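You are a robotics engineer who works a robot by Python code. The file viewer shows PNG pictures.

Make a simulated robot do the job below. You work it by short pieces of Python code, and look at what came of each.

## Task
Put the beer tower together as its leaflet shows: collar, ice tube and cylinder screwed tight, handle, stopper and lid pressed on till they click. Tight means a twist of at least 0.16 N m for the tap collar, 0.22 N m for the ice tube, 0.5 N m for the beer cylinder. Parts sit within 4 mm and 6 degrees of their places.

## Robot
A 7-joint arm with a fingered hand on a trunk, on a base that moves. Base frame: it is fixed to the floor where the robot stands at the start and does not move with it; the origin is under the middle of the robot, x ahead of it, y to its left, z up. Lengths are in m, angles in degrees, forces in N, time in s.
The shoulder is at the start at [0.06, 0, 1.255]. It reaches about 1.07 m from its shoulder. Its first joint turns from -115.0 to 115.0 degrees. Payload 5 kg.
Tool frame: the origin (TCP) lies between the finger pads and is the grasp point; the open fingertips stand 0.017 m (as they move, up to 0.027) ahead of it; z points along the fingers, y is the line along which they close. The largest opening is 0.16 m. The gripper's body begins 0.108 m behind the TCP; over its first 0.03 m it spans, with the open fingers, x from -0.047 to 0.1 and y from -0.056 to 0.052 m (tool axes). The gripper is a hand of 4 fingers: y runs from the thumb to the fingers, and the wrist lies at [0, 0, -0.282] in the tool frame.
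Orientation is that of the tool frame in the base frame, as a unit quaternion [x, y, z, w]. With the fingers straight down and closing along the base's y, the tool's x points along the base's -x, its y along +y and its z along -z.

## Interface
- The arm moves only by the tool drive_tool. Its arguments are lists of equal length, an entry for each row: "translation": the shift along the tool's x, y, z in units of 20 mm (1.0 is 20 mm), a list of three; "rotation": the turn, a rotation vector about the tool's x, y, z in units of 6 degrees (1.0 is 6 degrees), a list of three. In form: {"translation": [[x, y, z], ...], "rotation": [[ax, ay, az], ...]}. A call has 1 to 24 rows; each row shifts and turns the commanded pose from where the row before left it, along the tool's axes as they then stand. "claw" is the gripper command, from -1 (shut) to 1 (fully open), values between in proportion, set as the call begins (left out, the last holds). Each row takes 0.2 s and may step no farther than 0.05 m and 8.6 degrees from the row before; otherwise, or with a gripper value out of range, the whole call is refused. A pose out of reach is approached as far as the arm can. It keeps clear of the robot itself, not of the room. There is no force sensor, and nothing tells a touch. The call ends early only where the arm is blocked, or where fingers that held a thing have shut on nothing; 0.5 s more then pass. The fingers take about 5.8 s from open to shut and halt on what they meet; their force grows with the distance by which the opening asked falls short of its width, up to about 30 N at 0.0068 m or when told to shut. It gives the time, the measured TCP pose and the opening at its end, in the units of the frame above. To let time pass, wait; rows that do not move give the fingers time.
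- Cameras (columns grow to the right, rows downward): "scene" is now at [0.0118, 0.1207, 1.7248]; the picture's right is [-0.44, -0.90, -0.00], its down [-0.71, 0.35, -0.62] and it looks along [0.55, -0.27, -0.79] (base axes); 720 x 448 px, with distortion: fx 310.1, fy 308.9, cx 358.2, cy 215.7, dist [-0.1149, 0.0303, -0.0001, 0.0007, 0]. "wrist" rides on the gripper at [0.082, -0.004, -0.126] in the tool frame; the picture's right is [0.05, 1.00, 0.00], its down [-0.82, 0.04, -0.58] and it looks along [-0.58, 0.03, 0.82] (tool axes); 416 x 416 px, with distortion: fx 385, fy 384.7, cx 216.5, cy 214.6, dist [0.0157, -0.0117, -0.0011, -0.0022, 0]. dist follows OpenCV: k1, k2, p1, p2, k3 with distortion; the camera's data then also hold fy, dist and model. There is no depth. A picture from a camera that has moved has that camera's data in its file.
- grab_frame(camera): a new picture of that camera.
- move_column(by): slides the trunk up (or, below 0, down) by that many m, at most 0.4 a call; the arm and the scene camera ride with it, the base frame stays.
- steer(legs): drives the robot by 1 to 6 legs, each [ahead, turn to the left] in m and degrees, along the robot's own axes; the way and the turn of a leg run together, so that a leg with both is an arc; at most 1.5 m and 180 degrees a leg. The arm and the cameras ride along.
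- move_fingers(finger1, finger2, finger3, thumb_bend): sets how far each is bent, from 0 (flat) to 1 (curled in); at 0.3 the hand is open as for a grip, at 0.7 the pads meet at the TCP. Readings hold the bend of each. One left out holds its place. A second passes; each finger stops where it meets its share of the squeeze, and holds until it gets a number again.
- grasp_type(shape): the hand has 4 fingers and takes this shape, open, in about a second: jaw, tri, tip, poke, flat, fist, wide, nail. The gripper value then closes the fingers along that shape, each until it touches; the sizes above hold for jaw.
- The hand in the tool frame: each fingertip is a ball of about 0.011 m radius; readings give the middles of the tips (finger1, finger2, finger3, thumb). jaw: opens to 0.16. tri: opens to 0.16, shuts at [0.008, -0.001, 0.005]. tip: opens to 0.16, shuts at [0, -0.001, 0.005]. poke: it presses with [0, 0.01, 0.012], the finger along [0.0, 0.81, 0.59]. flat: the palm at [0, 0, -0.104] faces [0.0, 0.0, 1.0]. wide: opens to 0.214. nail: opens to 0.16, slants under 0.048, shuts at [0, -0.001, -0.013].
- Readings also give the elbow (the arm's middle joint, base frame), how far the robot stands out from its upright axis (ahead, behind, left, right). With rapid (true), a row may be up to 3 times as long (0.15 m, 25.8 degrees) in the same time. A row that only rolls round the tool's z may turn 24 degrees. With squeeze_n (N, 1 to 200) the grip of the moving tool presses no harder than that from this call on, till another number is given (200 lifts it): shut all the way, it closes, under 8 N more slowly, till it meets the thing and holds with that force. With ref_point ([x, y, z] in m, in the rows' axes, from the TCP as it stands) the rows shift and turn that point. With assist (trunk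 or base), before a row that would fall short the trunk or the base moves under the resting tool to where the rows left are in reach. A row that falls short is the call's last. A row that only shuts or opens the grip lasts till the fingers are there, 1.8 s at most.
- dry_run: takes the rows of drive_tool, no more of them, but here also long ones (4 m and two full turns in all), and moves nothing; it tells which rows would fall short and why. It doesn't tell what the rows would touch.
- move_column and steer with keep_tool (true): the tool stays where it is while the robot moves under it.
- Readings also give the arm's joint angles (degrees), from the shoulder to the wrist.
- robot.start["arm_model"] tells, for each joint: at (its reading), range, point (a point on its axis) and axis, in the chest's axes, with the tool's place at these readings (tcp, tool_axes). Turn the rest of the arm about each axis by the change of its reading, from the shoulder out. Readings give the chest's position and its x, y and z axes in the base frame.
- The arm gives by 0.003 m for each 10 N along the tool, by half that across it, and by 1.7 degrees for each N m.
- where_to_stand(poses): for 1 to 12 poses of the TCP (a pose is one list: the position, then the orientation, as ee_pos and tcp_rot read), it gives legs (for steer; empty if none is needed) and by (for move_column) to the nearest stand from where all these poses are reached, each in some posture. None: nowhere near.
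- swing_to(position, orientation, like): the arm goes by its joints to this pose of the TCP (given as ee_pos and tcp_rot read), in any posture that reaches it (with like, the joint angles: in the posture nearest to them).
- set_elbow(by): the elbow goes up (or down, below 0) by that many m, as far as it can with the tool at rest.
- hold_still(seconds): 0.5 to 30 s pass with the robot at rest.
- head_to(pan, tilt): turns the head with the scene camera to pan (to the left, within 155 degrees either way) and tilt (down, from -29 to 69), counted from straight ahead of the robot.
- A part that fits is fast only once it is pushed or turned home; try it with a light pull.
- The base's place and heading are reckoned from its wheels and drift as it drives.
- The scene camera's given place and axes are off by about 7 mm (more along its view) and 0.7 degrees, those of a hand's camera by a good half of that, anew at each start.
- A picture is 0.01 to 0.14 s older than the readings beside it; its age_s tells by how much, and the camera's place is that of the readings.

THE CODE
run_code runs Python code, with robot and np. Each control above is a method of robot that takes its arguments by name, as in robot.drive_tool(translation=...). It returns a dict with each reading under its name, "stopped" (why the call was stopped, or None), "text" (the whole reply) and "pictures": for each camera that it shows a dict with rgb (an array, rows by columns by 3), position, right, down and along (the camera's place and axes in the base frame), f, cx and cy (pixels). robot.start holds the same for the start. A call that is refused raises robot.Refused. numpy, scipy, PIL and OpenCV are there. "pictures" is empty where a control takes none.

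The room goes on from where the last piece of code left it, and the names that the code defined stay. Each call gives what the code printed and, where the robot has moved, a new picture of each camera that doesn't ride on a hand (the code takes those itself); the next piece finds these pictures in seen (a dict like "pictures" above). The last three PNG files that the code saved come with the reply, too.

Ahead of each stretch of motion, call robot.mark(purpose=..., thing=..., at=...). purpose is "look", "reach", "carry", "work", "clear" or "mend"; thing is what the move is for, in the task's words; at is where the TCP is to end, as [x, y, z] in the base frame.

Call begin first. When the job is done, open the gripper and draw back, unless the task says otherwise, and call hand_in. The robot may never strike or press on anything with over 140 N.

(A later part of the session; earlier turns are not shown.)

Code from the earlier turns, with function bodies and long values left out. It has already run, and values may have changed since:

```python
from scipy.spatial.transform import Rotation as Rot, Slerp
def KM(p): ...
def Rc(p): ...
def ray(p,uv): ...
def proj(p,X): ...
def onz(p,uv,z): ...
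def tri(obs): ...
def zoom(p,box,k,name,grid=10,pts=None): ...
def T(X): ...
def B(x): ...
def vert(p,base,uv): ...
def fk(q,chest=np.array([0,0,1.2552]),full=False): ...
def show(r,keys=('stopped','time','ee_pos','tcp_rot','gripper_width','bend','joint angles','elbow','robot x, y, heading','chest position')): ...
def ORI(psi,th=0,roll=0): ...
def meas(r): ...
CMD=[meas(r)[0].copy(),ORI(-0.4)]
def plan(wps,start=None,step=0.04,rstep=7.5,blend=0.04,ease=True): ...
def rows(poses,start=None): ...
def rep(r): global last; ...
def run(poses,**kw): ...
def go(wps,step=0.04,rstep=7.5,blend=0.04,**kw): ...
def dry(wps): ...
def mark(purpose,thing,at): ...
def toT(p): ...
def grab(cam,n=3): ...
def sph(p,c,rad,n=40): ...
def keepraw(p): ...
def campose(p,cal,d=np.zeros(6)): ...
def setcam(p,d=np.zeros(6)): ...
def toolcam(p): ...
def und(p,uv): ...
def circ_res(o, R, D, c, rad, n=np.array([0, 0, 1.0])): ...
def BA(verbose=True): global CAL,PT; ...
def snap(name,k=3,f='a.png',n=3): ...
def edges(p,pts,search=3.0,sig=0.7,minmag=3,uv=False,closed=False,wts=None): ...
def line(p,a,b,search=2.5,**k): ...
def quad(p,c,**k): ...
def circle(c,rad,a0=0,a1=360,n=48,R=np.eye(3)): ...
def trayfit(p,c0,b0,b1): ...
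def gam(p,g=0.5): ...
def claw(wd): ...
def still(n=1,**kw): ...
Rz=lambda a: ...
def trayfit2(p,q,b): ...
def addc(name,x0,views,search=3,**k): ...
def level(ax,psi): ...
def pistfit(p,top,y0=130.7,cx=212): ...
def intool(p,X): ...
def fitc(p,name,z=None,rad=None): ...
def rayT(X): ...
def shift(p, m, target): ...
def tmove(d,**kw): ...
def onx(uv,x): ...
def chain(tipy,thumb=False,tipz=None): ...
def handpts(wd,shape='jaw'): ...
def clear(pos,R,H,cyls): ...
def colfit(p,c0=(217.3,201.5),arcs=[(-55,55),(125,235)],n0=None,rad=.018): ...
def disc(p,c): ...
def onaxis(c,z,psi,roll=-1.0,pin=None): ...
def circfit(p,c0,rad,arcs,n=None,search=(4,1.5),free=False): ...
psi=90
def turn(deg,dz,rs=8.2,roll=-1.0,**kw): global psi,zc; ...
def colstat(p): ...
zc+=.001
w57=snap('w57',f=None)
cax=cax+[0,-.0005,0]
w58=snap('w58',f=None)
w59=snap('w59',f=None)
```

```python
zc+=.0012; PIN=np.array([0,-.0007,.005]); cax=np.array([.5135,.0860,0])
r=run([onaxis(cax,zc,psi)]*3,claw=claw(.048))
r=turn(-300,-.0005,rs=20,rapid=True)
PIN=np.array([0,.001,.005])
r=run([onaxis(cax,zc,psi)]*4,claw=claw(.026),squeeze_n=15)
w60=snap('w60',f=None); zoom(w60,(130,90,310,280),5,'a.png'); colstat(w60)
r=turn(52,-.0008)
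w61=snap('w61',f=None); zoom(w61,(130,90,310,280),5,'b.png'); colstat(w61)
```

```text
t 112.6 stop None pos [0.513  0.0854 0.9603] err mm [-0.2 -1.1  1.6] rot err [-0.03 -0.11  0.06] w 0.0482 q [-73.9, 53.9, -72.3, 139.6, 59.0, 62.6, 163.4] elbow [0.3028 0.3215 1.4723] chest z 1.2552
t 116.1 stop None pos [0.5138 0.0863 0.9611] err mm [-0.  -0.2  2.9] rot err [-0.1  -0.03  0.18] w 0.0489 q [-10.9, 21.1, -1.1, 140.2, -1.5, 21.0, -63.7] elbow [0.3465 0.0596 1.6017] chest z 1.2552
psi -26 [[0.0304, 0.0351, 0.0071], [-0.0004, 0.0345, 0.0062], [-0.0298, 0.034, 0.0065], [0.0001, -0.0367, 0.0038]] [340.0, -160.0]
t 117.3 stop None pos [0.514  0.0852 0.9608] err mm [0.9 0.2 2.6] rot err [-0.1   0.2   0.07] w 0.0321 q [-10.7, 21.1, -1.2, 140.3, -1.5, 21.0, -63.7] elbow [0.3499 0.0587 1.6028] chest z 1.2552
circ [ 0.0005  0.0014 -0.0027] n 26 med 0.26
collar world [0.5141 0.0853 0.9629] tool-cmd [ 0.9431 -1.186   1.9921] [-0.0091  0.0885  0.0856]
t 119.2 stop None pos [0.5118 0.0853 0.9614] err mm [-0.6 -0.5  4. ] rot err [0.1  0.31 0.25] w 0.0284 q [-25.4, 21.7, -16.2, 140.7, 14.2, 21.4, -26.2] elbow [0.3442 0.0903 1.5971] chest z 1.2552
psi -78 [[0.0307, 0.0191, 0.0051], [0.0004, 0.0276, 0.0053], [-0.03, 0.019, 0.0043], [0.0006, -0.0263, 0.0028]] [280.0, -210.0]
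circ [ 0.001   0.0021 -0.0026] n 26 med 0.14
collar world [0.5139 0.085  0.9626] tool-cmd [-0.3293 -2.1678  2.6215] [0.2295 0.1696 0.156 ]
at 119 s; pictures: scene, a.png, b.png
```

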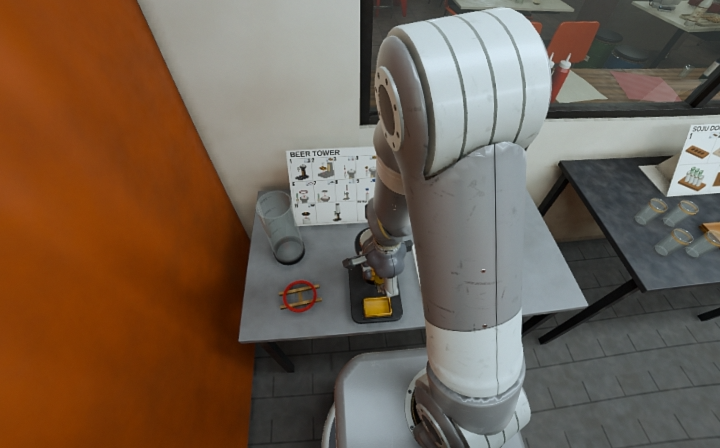

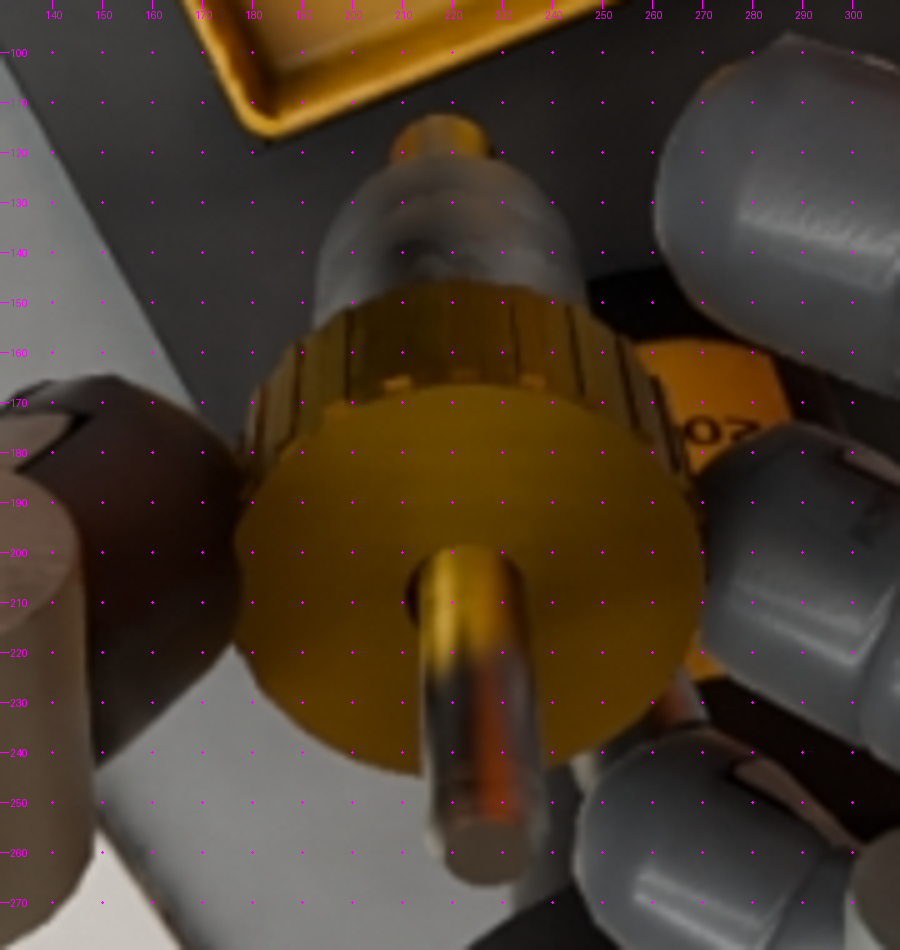

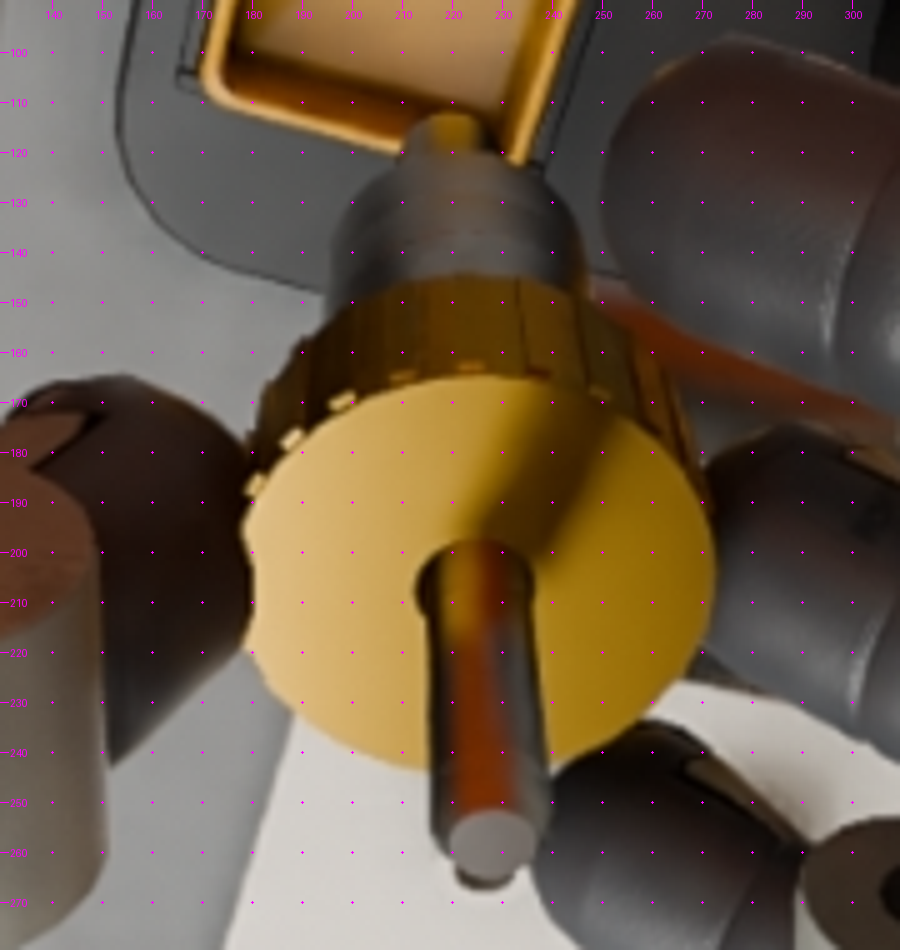

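```python
PIN=np.array([.0004,.0018,.005]); cax=cax+[.0003,-.0006,0]
r=turn(67,-.0003)
w62=snap('w62',f=None); zoom(w62,(130,90,310,280),5,'b.png'); colstat(w62)
```

```text
t 121.5 stop None pos [0.5133 0.0861 0.9593] err mm [ 0.9 -0.6  2.2] rot err [-0.07  0.06 -0.02] w 0.0274 q [-44.7, 25.6, -35.8, 140.2, 31.1, 26.4, 24.1] elbow [0.3327 0.1487 1.5924] chest z 1.2551
psi -145 [[0.0293, 0.0207, 0.0061], [-0.0002, 0.0266, 0.0074], [-0.0297, 0.0202, 0.0056], [-0.0006, -0.0269, 0.0049]] [210.0, -280.0]
circ [ 0.0012  0.0008 -0.0023] n 26 med 0.1
collar world [0.514  0.0854 0.9621] tool-cmd [ 0.1882 -1.4108  2.6585] [-0.0787  0.0604  0.1116]
at 121 s; pictures: scene, b.png
```

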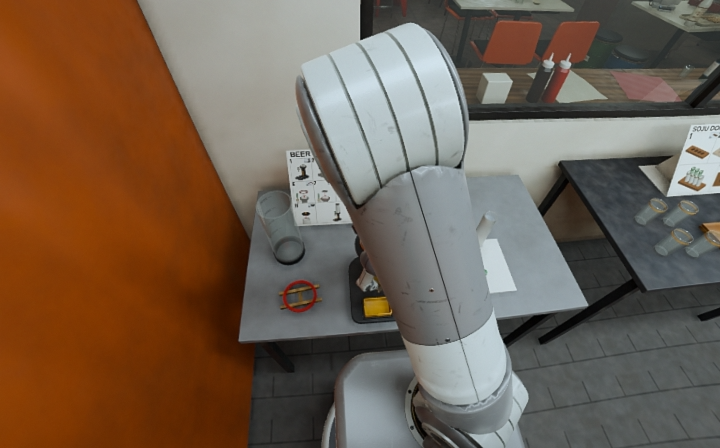

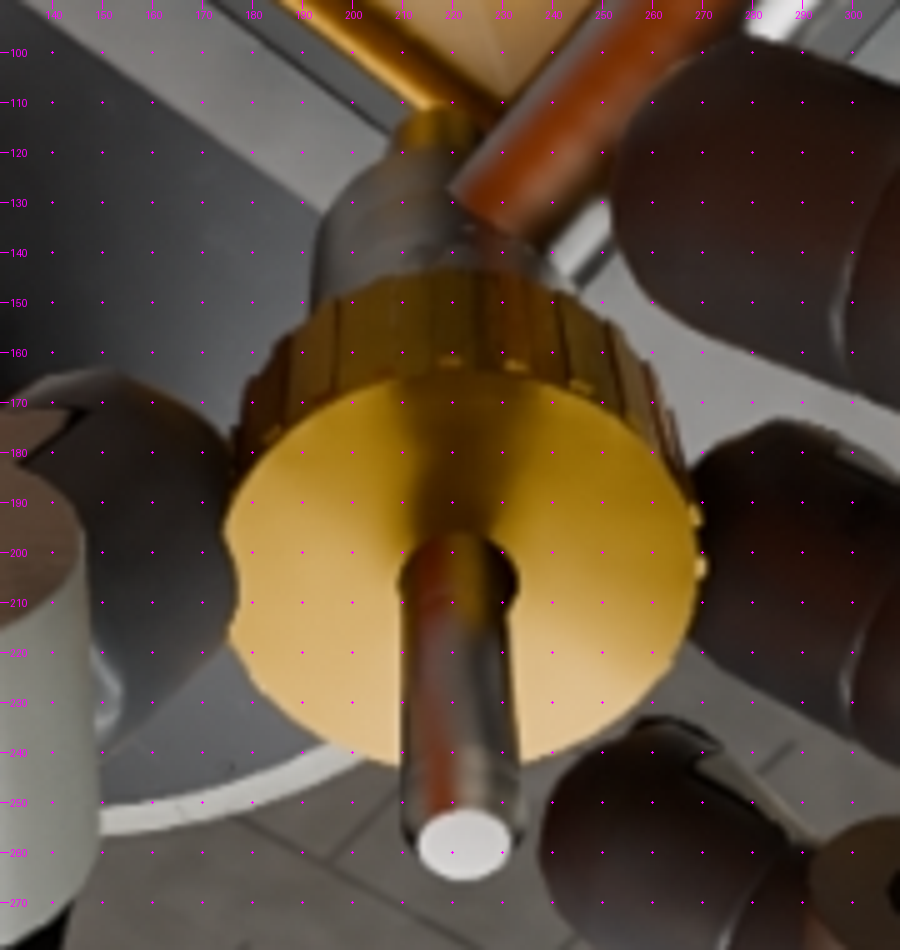

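```python
PIN=np.array([.0006,.0012,.005])
r=turn(67,-.0003)
w63=snap('w63',f=None); zoom(w63,(130,90,310,280),5,'b.png'); colstat(w63)
```

```text
t 123.7 stop None pos [0.5137 0.0873 0.9601] err mm [-0.2  0.5  3.3] rot err [ 0.2   0.2  -0.13] w 0.0266 q [-59.1, 33.2, -52.1, 139.0, 44.6, 36.8, 74.3] elbow [0.3239 0.209  1.5661] chest z 1.2551
psi -212 [[0.03, 0.0196, 0.0047], [-0.0002, 0.0266, 0.0074], [-0.0297, 0.0202, 0.0056], [-0.0006, -0.0269, 0.0049]] [150.0, -350.0]
circ [ 0.0002  0.0013 -0.0015] n 25 med 0.2
collar world [0.5128 0.0852 0.9614] tool-cmd [-0.6531 -0.44    3.1428] [ 0.2161  0.1482 -0.001 ]
at 124 s; pictures: scene, b.png
```

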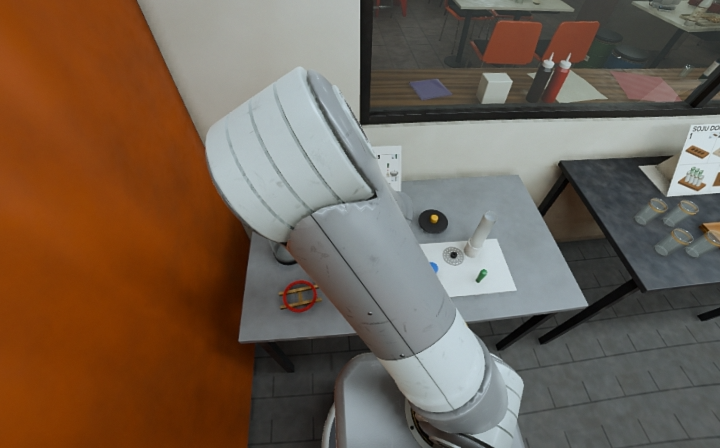

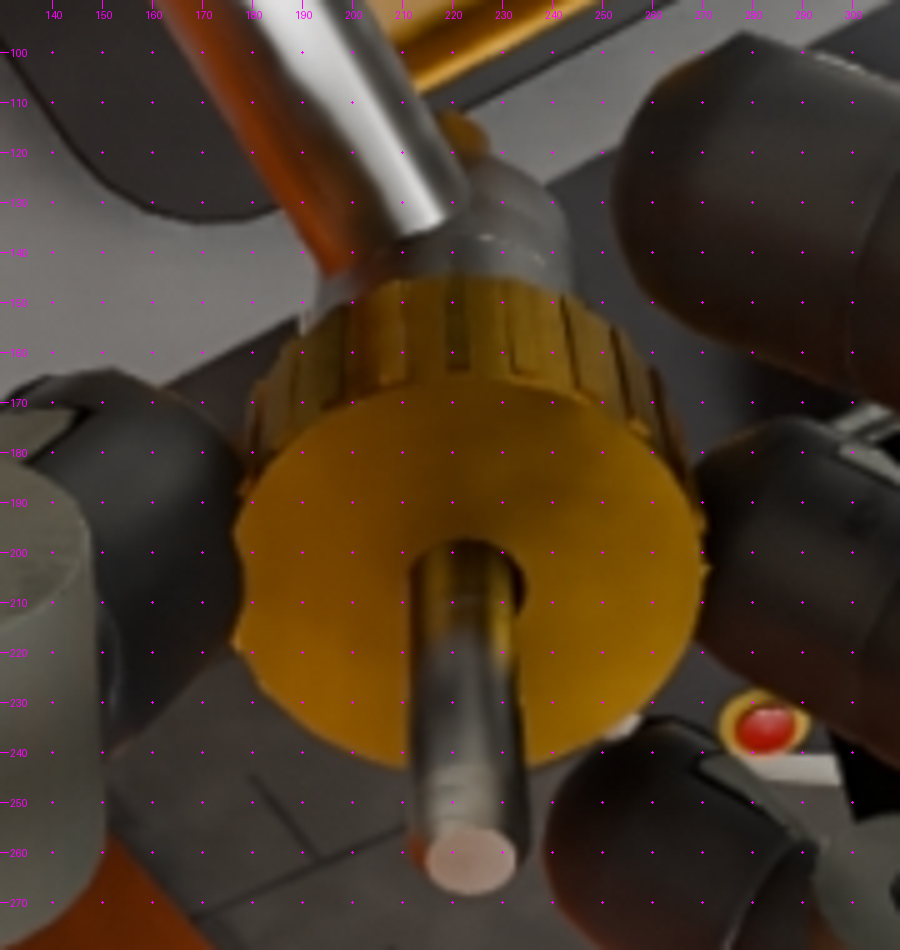

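```python
r=turn(67,-.0004)
w64=snap('w64',f=None); zoom(w64,(130,90,310,280),5,'b.png'); colstat(w64)
```

```text
t 126.0 stop None pos [0.516  0.0855 0.9599] err mm [ 0.9 -0.3  3.5] rot err [0.01 0.18 0.21] w 0.0272 q [-68.8, 45.0, -65.3, 138.5, 54.2, 51.7, 125.4] elbow [0.315  0.2759 1.516 ] chest z 1.2551
psi -279 [[0.03, 0.0196, 0.0047], [0.0, 0.028, 0.0075], [-0.0297, 0.0202, 0.0056], [-0.0001, -0.026, 0.0039]] [80.0, -360.0]
circ [ 0.0018  0.0019 -0.0052] n 25 med 0.46
collar world [0.5149 0.0838 0.9647] tool-cmd [ 1.7995 -0.49    3.059 ] [-0.0963  0.1108  0.254 ]
at 126 s; pictures: scene, b.png
```

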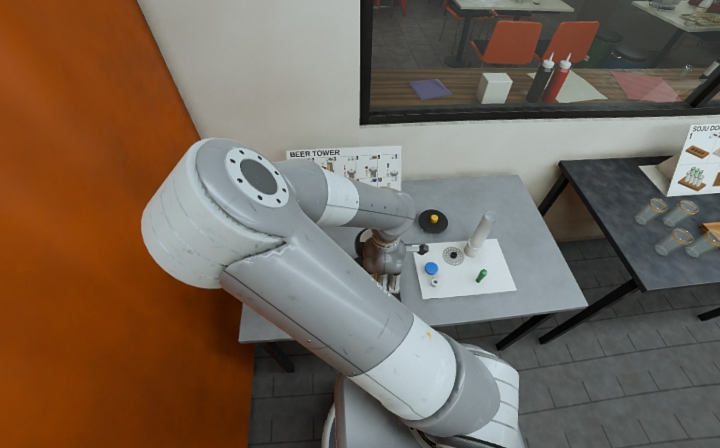

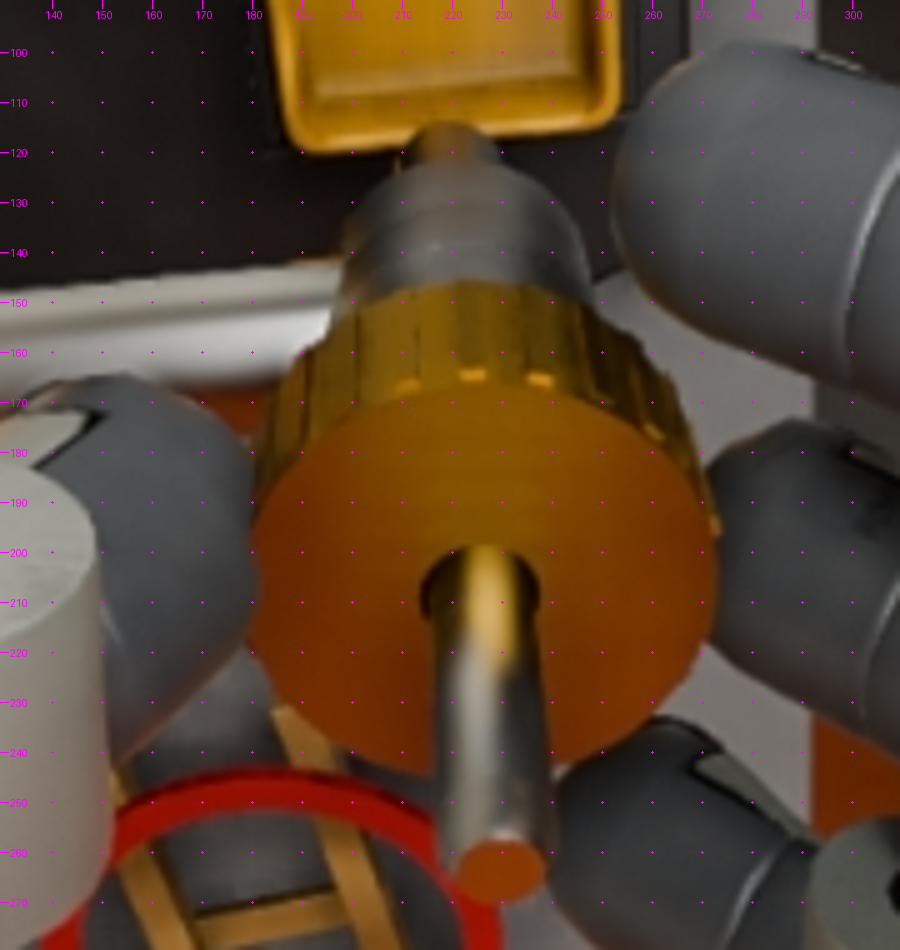

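```python
cax=cax+[.0003,-.0003,0]
r=turn(55,-.0002)
w65=snap('w65',f=None); zoom(w65,(130,90,310,280),5,'b.png'); colstat(w65)
```

```text
t 127.9 stop None pos [0.5147 0.0824 0.9602] err mm [-0.5 -1.8  4. ] rot err [0.14 0.05 0.03] w 0.0262 q [-73.9, 57.3, -74.0, 139.3, 59.5, 67.0, 168.4] elbow [0.3061 0.3326 1.4548] chest z 1.2552
psi -334 [[0.0299, 0.0194, 0.0046], [-0.0003, 0.0292, 0.007], [-0.0295, 0.0191, 0.0051], [-0.0008, -0.0249, 0.0037]] [30.0, -360.0]
circ [ 0.001   0.0033 -0.0035] n 25 med 0.17
collar world [0.5134 0.0837 0.9636] tool-cmd [ 0.5335 -2.9168  3.8133] [0.1512 0.1671 0.0901]
at 128 s; pictures: scene, b.png
```

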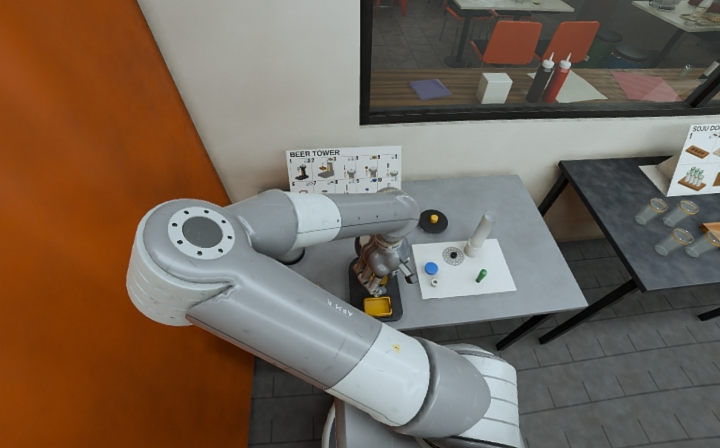

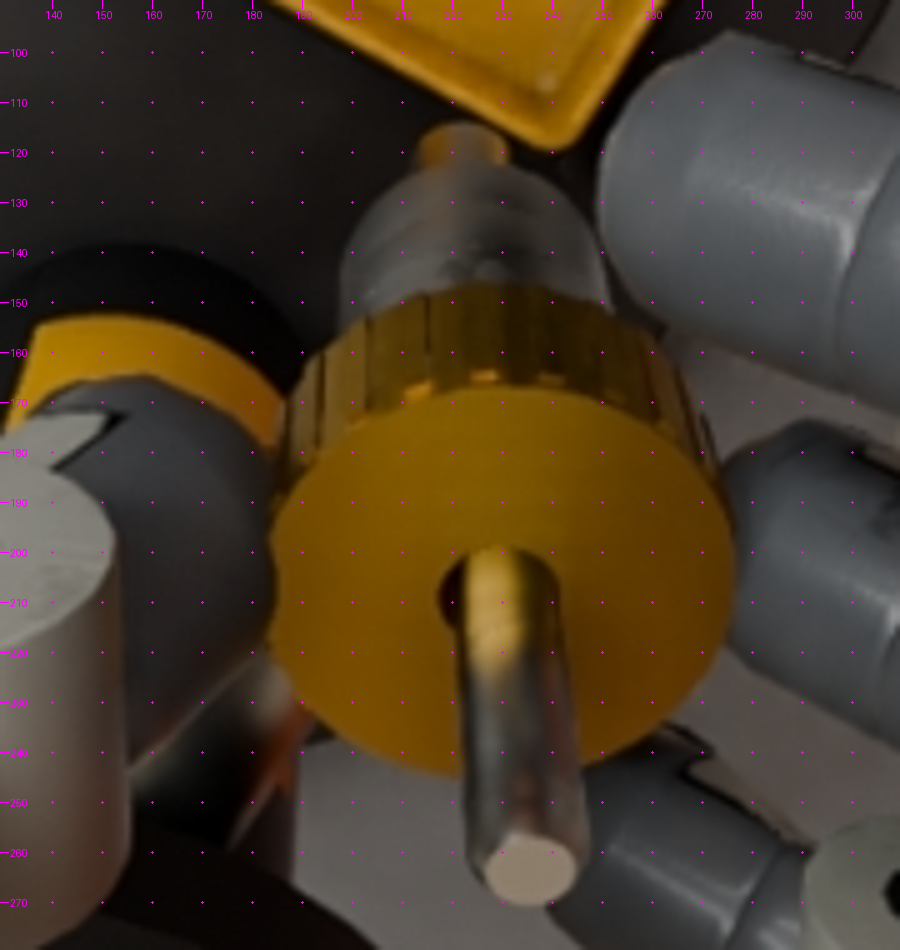

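```python
zc+=.0005; PIN=np.array([0,-.0007,.005]); cax=np.array([.5137,.0858,0])
r=run([onaxis(cax,zc,psi)]*3,claw=claw(.048))
r=turn(-380,-.0015,rs=22,rapid=True)
w66=snap('w66',f=None); zoom(w66,(130,90,310,280),5,'c.png'); colstat(w66)
PIN=np.array([0,.001,.005])
r=run([onaxis(cax,zc,psi)]*4,claw=claw(.026),squeeze_n=15)
w67=snap('w67',f=None); zoom(w67,(130,90,310,280),5,'a.png'); colstat(w67)
r=turn(67,-.0006)
w68=snap('w68',f=None); zoom(w68,(130,90,310,280),5,'b.png'); colstat(w68)
```

```text
t 129.0 stop None pos [0.5142 0.0845 0.9595] err mm [ 0.7 -1.8  2.8] rot err [0.14 0.05 0.26] w 0.049 q [-75.2, 59.1, -75.2, 139.5, 59.8, 69.2, 167.4] elbow [0.3026 0.3397 1.4451] chest z 1.2551
t 133.0 stop None pos [0.514  0.0849 0.9584] err mm [ 0.7 -1.4  3.2] rot err [-0.01 -0.1   0.56] w 0.0497 q [1.7, 22.3, 12.1, 139.3, -17.5, 22.8, -122.0] elbow [0.3585 0.0272 1.5996] chest z 1.2556
psi 46 [[0.03, 0.0335, 0.0059], [-0.0001, 0.0356, 0.0067], [-0.0304, 0.0344, 0.0062], [0.001, -0.0366, 0.0046]] [360.0, -90.0]
circ [-0.0005  0.0014 -0.0022] n 26 med 0.1
collar world [0.5128 0.0859 0.9599] tool-cmd [ 0.1267 -1.6023  2.4445] [-0.2219 -0.0161  0.5348]
t 134.3 stop None pos [0.5156 0.0832 0.959 ] err mm [ 1.2 -1.8  3.8] rot err [-0.17 -0.07 -0.02] w 0.0326 q [0.9, 22.4, 10.8, 139.1, -16.0, 22.8, -123.4] elbow [0.3587 0.0309 1.5994] chest z 1.2557
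circ [-0.0003  0.0025 -0.0027] n 22 med 0.47
collar world [0.5137 0.0838 0.9618] tool-cmd [ 0.7865 -3.1555  3.8605] [-0.2459 -0.0293  0.1377]
t 136.6 stop None pos [0.5131 0.0826 0.9583] err mm [-0.2 -2.2  3.7] rot err [0.22 0.05 0.46] w 0.027 q [-12.7, 21.7, -3.8, 140.1, 2.5, 20.9, -73.2] elbow [0.3536 0.0636 1.5998] chest z 1.2551
psi -21 [[0.0294, 0.0199, 0.0056], [0.0011, 0.0281, 0.0071], [-0.0299, 0.0198, 0.0052], [-0.0006, -0.0252, 0.0038]] [340.0, -160.0]
circ [ 0.0019  0.0028 -0.0034] n 26 med 0.15
collar world [0.5129 0.0865 0.9626] tool-cmd [ 0.4035 -1.514   4.6445] [0.1567 0.0713 0.4636]
at 137 s; pictures: scene, c.png, a.png, b.png
```

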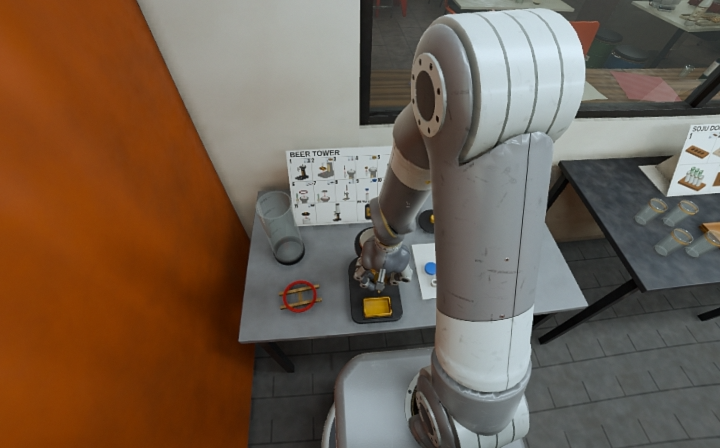

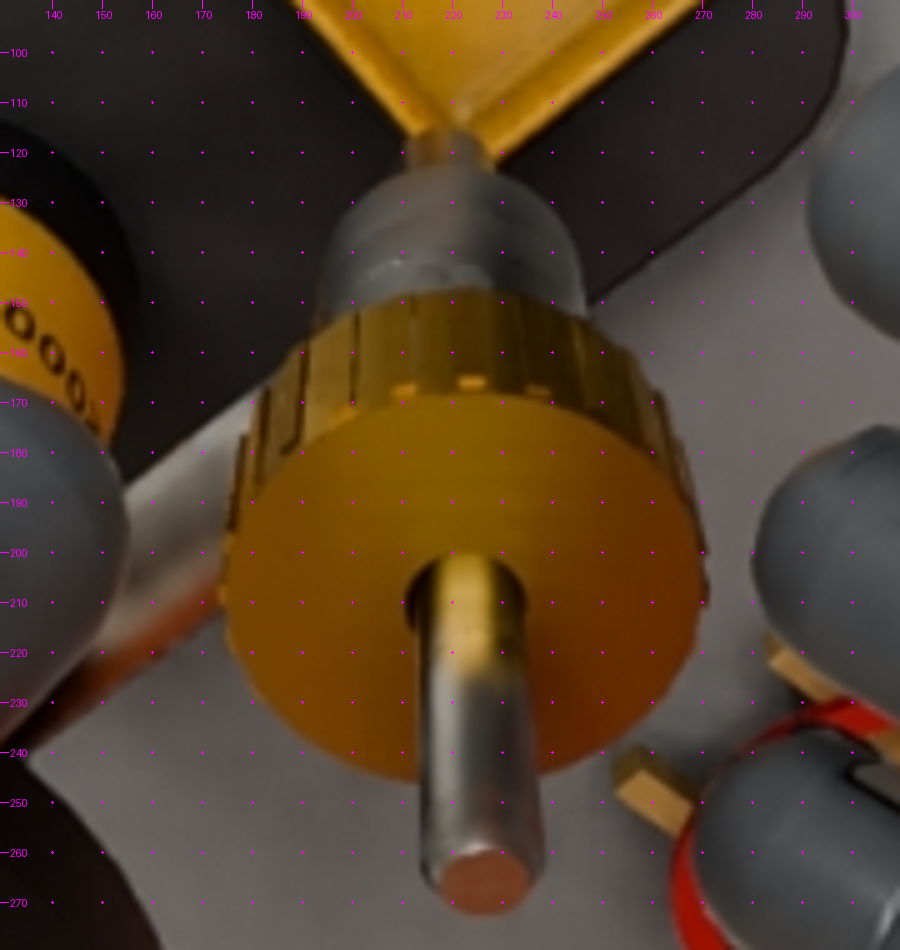

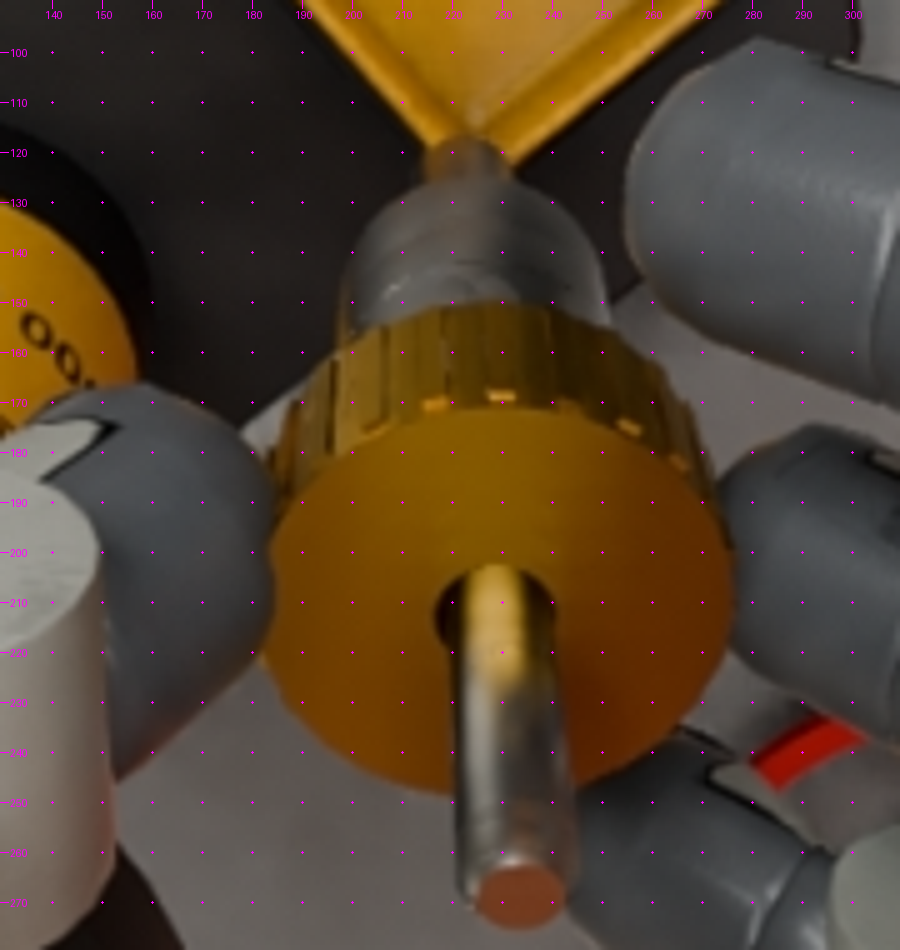

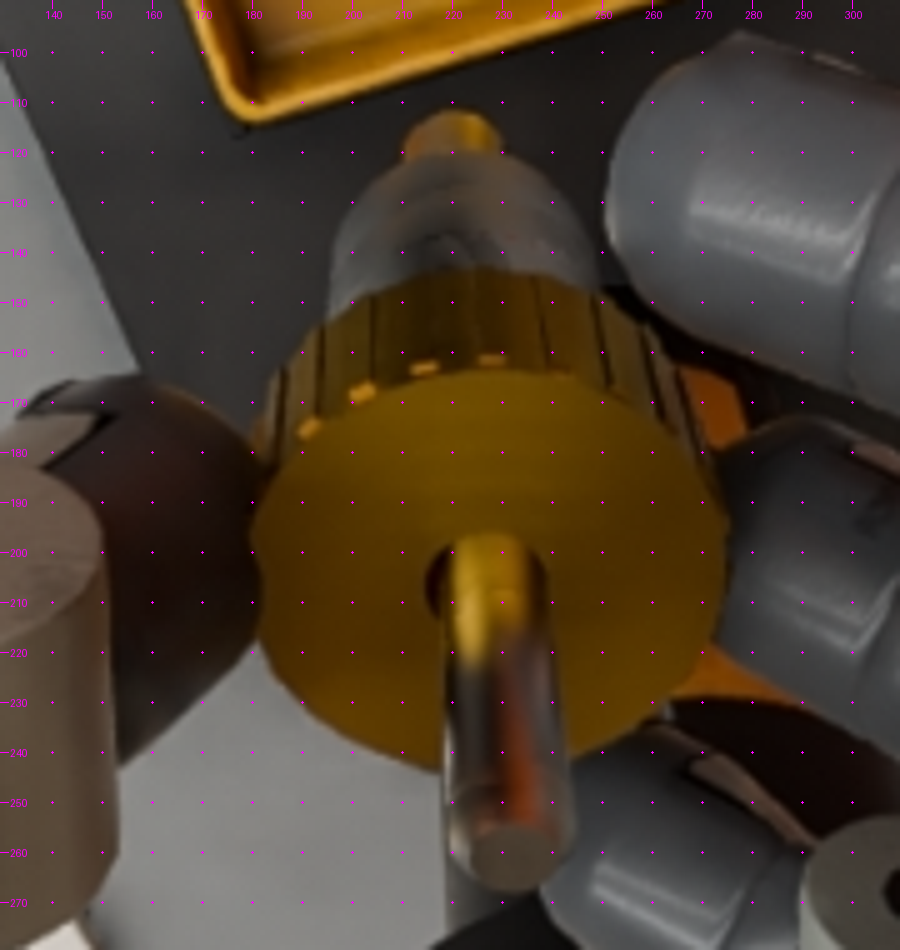

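```python
CMD[0]=CMD[0]+[.0004,-.0016,.0028]; zc+=.0028; CMD[1]=Rz(.25)@CMD[1]; psi+=.25
PIN=np.array([.0005,.002,.005])
r=turn(67,-.0003)
w69=snap('w69',f=None); zoom(w69,(130,90,310,280),5,'b.png'); colstat(w69)
```

```text
t 138.8 stop None pos [0.5119 0.085  0.9591] err mm [ 0.3 -0.2  2. ] rot err [ 0.23 -0.1   0.07] w 0.0272 q [-32.1, 22.8, -23.0, 140.9, 22.6, 21.7, -24.1] elbow [0.3419 0.1112 1.5979] chest z 1.255
psi -87.75 [[0.0301, 0.0208, 0.006], [0.0011, 0.0281, 0.0071], [-0.03, 0.0212, 0.0051], [-0.0003, -0.0255, 0.0044]] [260.0, -230.0]
circ [ 0.0011  0.002  -0.0038] n 26 med 0.14
collar world [0.5136 0.0852 0.9621] tool-cmd [ 0.1313 -1.2016  1.1697] [ 0.2611 -0.105   0.1634]
at 139 s; pictures: scene, b.png
```

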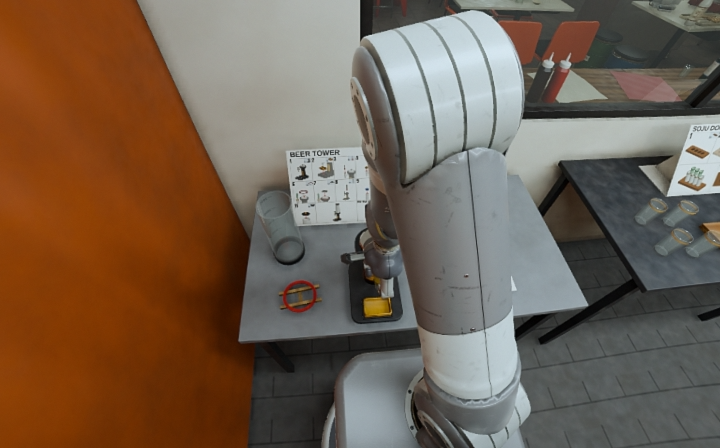

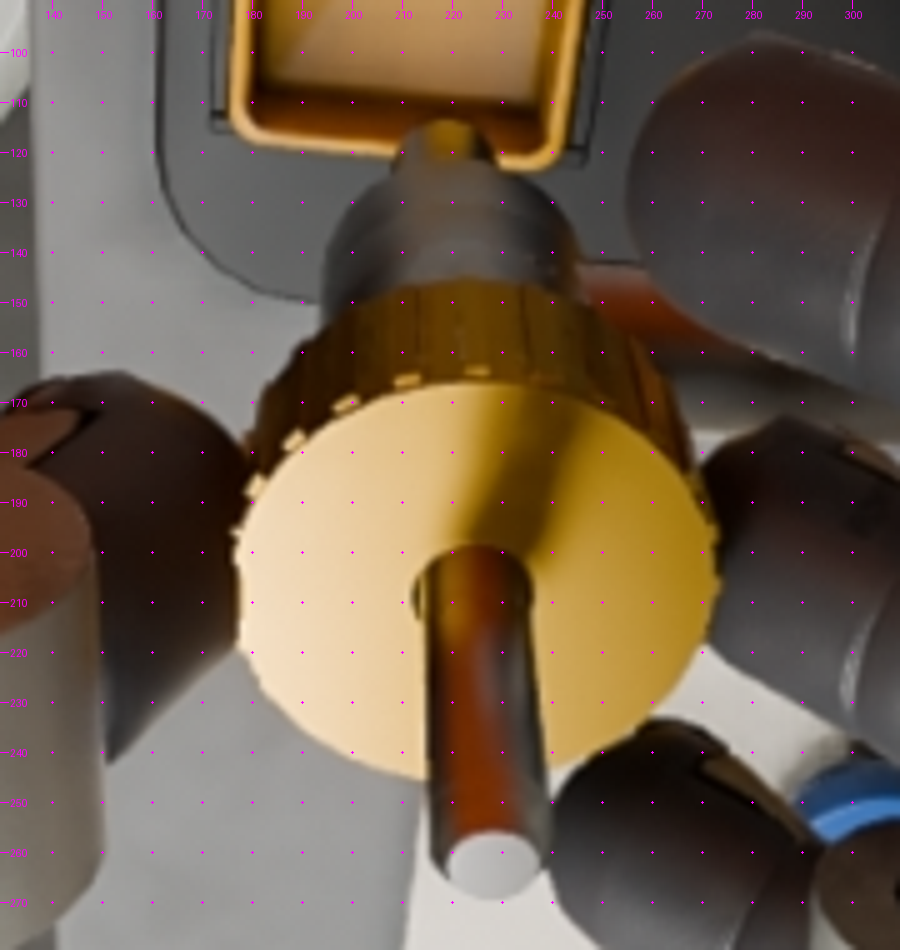

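```python
r=turn(67,-.0001)
w70=snap('w70',f=None); zoom(w70,(130,90,310,280),5,'b.png'); colstat(w70)
```

```text
t 141.0 stop None pos [0.5135 0.0884 0.9589] err mm [1.1 0.9 1.9] rot err [0.07 0.04 0.09] w 0.0273 q [-51.1, 28.5, -42.4, 140.0, 38.9, 29.1, 25.9] elbow [0.3298 0.1737 1.5826] chest z 1.2551
psi -154.75 [[0.0301, 0.0208, 0.006], [0.0011, 0.0281, 0.0071], [-0.03, 0.0212, 0.0051], [-0.0003, -0.0255, 0.0044]] [200.0, -290.0]
circ [-0.      0.0024 -0.0042] n 26 med 0.1
collar world [0.5143 0.0853 0.9617] tool-cmd [ 0.938  -0.1006  0.5023] [ 0.0278 -0.0809  0.1161]
at 141 s; pictures: scene, b.png
```

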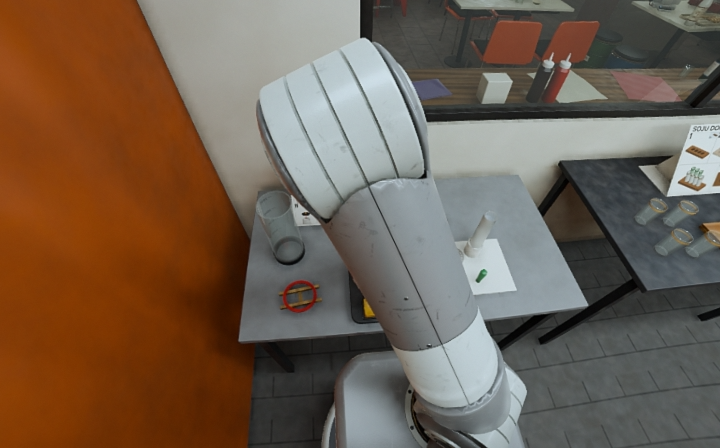

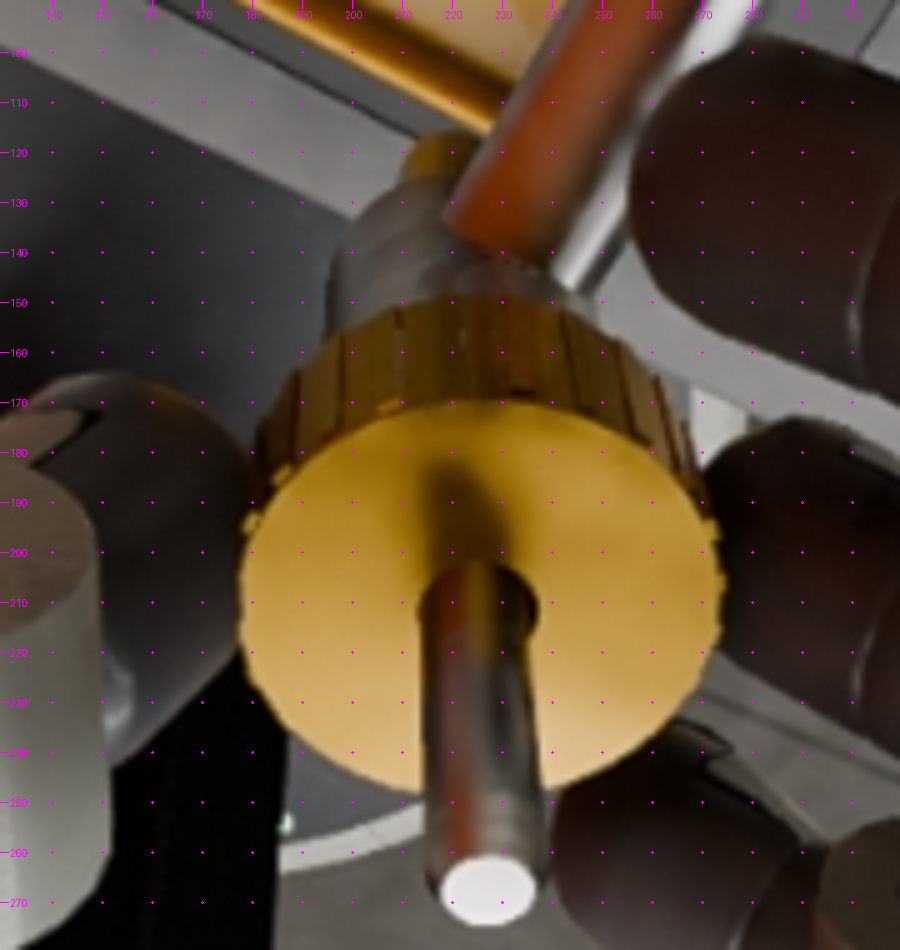

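```python
cax=cax+[0,-.0004,0]
r=turn(24,0,rs=6)
w71=snap('w71',f=None); zoom(w71,(130,90,310,280),5,'b.png'); colstat(w71)
```

```text
t 142.3 stop None pos [0.515  0.088  0.9578] err mm [1.8 0.5 0.8] rot err [-0.06  0.01  0.21] w 0.0268 q [-56.5, 31.5, -48.3, 139.5, 43.4, 33.0, 44.3] elbow [0.3243 0.1971 1.5686] chest z 1.2552
psi -178.75 [[0.0294, 0.0197, 0.006], [0.0004, 0.0275, 0.0088], [-0.0305, 0.0197, 0.0047], [-0.0003, -0.0243, 0.0036]] [180.0, -310.0]
circ [ 0.0002  0.0027 -0.0043] n 26 med 0.08
collar world [0.5146 0.0858 0.9611] tool-cmd [ 1.201   0.9958 -0.2329] [-0.0588 -0.1151  0.2068]
at 142 s; pictures: scene, b.png
```

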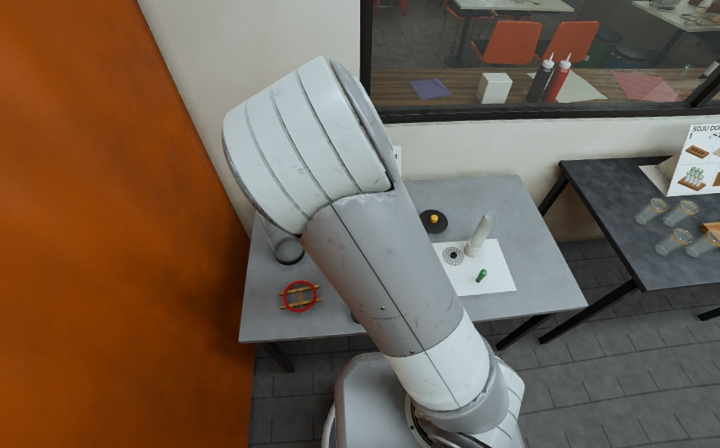

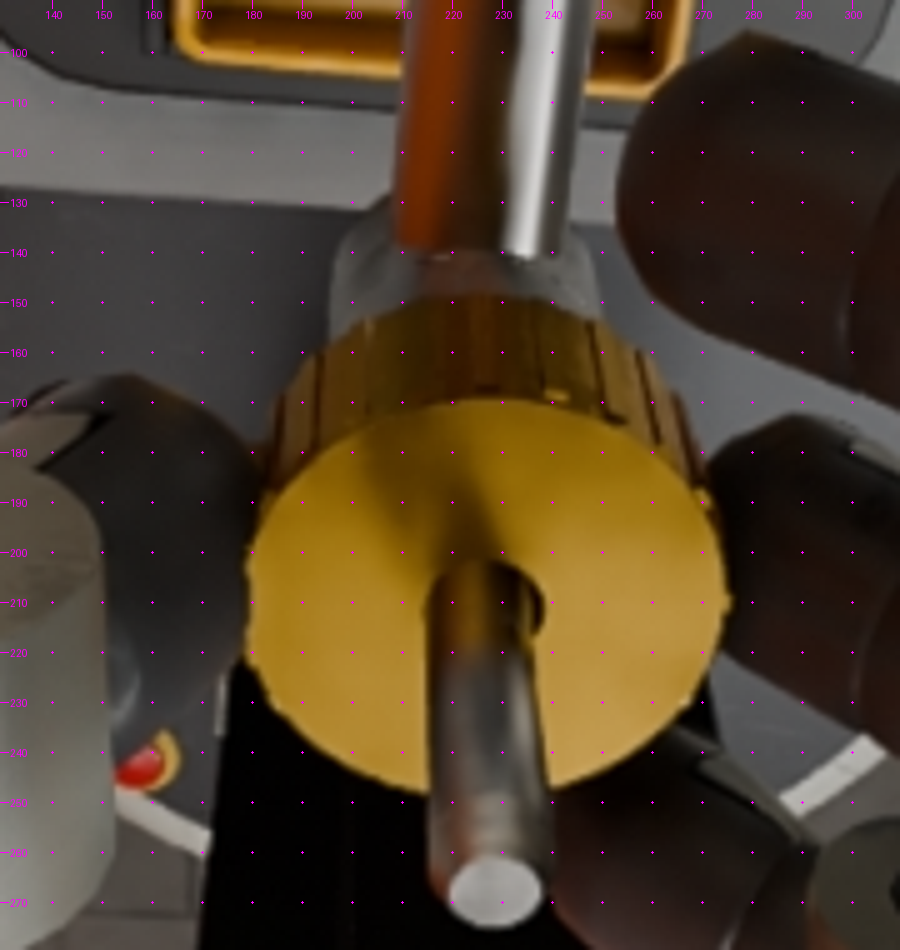

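```python
PIN=np.array([.0003,.0028,.005])
r=run([onaxis(cax,zc,psi)]*4,claw=-1,squeeze_n=30); print(r['fingertips'])
w72=snap('w72',f=None); zoom(w72,(130,90,310,280),5,'a.png'); colstat(w72)
r=turn(10,0,rs=4)
w73=snap('w73',f=None); zoom(w73,(130,90,310,280),5,'b.png'); colstat(w73)
```

```text
t 143.4 stop None pos [0.5139 0.0915 0.9571] err mm [0.6 3.2 0.1] rot err [-0.28 -0.04  0.32] w 0.0226 q [-56.9, 31.6, -48.3, 139.4, 43.3, 32.9, 44.7] elbow [0.325  0.1996 1.5711] chest z 1.2551
[[0.0299, 0.0089, 0.0016], [0.0007, 0.0291, 0.008], [-0.03, 0.0081, 0.0005], [0.0003, -0.0222, 0.0024]]
circ [-0.0017  0.0032 -0.0005] n 22 med 0.52
collar world [0.5123 0.0866 0.9566] tool-cmd [ 0.5592  1.4663 -0.9011] [-0.2571 -0.054   0.3629]
t 144.3 stop None pos [0.5151 0.0918 0.9572] err mm [1.2 3.5 0.2] rot err [-0.32  0.13  0.76] w 0.022 q [-58.8, 33.1, -50.6, 139.1, 44.7, 35.0, 52.1] elbow [0.3231 0.2078 1.5663] chest z 1.2551
psi -188.75 [[0.0299, 0.0089, 0.0016], [0.0003, 0.0312, 0.0081], [-0.03, 0.0081, 0.0005], [-0.0002, -0.0213, 0.0031]] [170.0, -320.0]
circ [-0.0017  0.001   0.    ] n 11 med 0.28
collar world [0.5128 0.0902 0.9578] tool-cmd [0.7305 2.6478 0.7936] [-0.1893  0.0518  0.8781]
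at 144 s; pictures: scene, a.png, b.png
```

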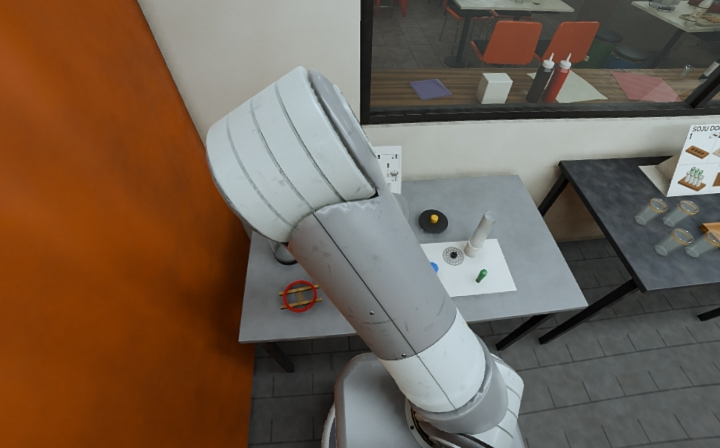

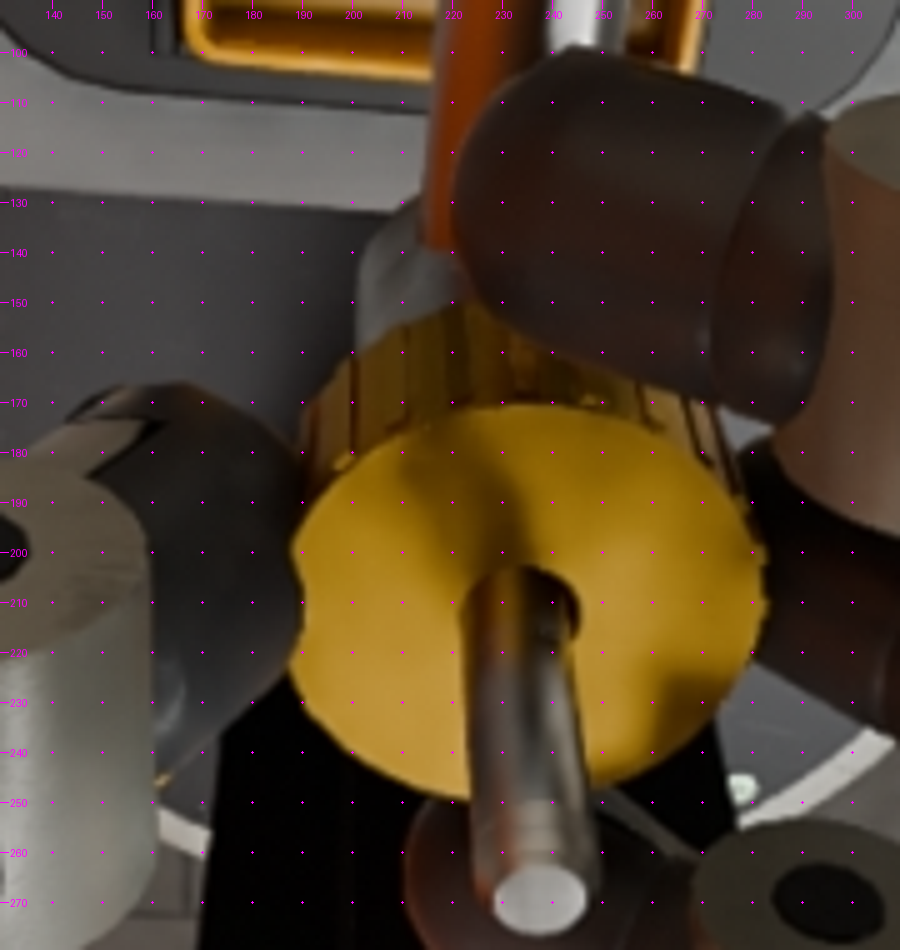

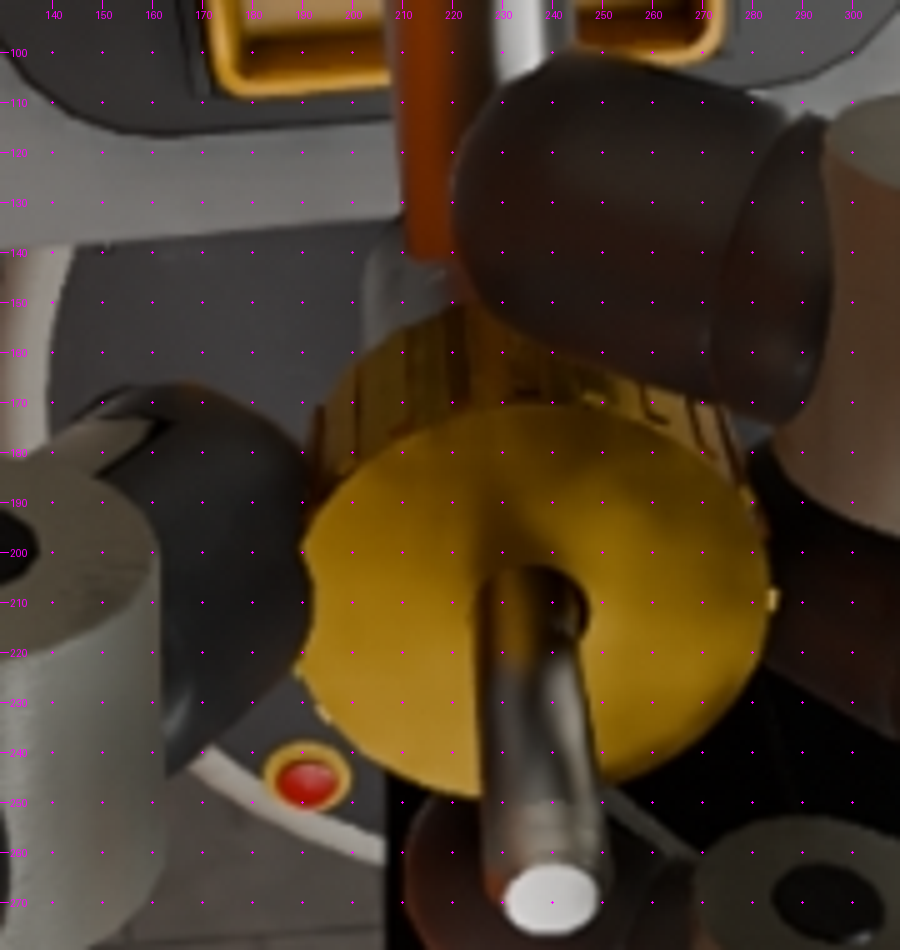

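```python
PIN=np.array([.0003,.0055,.005])
r=turn(10,0,rs=4)
w74=snap('w74',f=None); zoom(w74,(130,90,310,280),5,'b.png'); pp,R=w74['tool']; print(np.degrees(Rot.from_matrix(R@CMD[1].T).as_rotvec()))
```

```text
t 145.1 stop None pos [0.5168 0.0931 0.9564] err mm [ 1.6  2.3 -0.5] rot err [-0.45  0.18  1.04] w 0.0203 q [-61.0, 35.0, -52.9, 138.5, 45.9, 37.4, 60.2] elbow [0.3244 0.2198 1.5593] chest z 1.2552
psi -198.75 [[0.0293, 0.0072, 0.0022], [0.0004, 0.0321, 0.0075], [-0.0298, 0.0064, 0.0019], [0.0006, -0.0196, 0.0027]] [160.0, -330.0]
[-0.4391  0.2989  1.05  ]
at 145 s; pictures: scene, b.png
```

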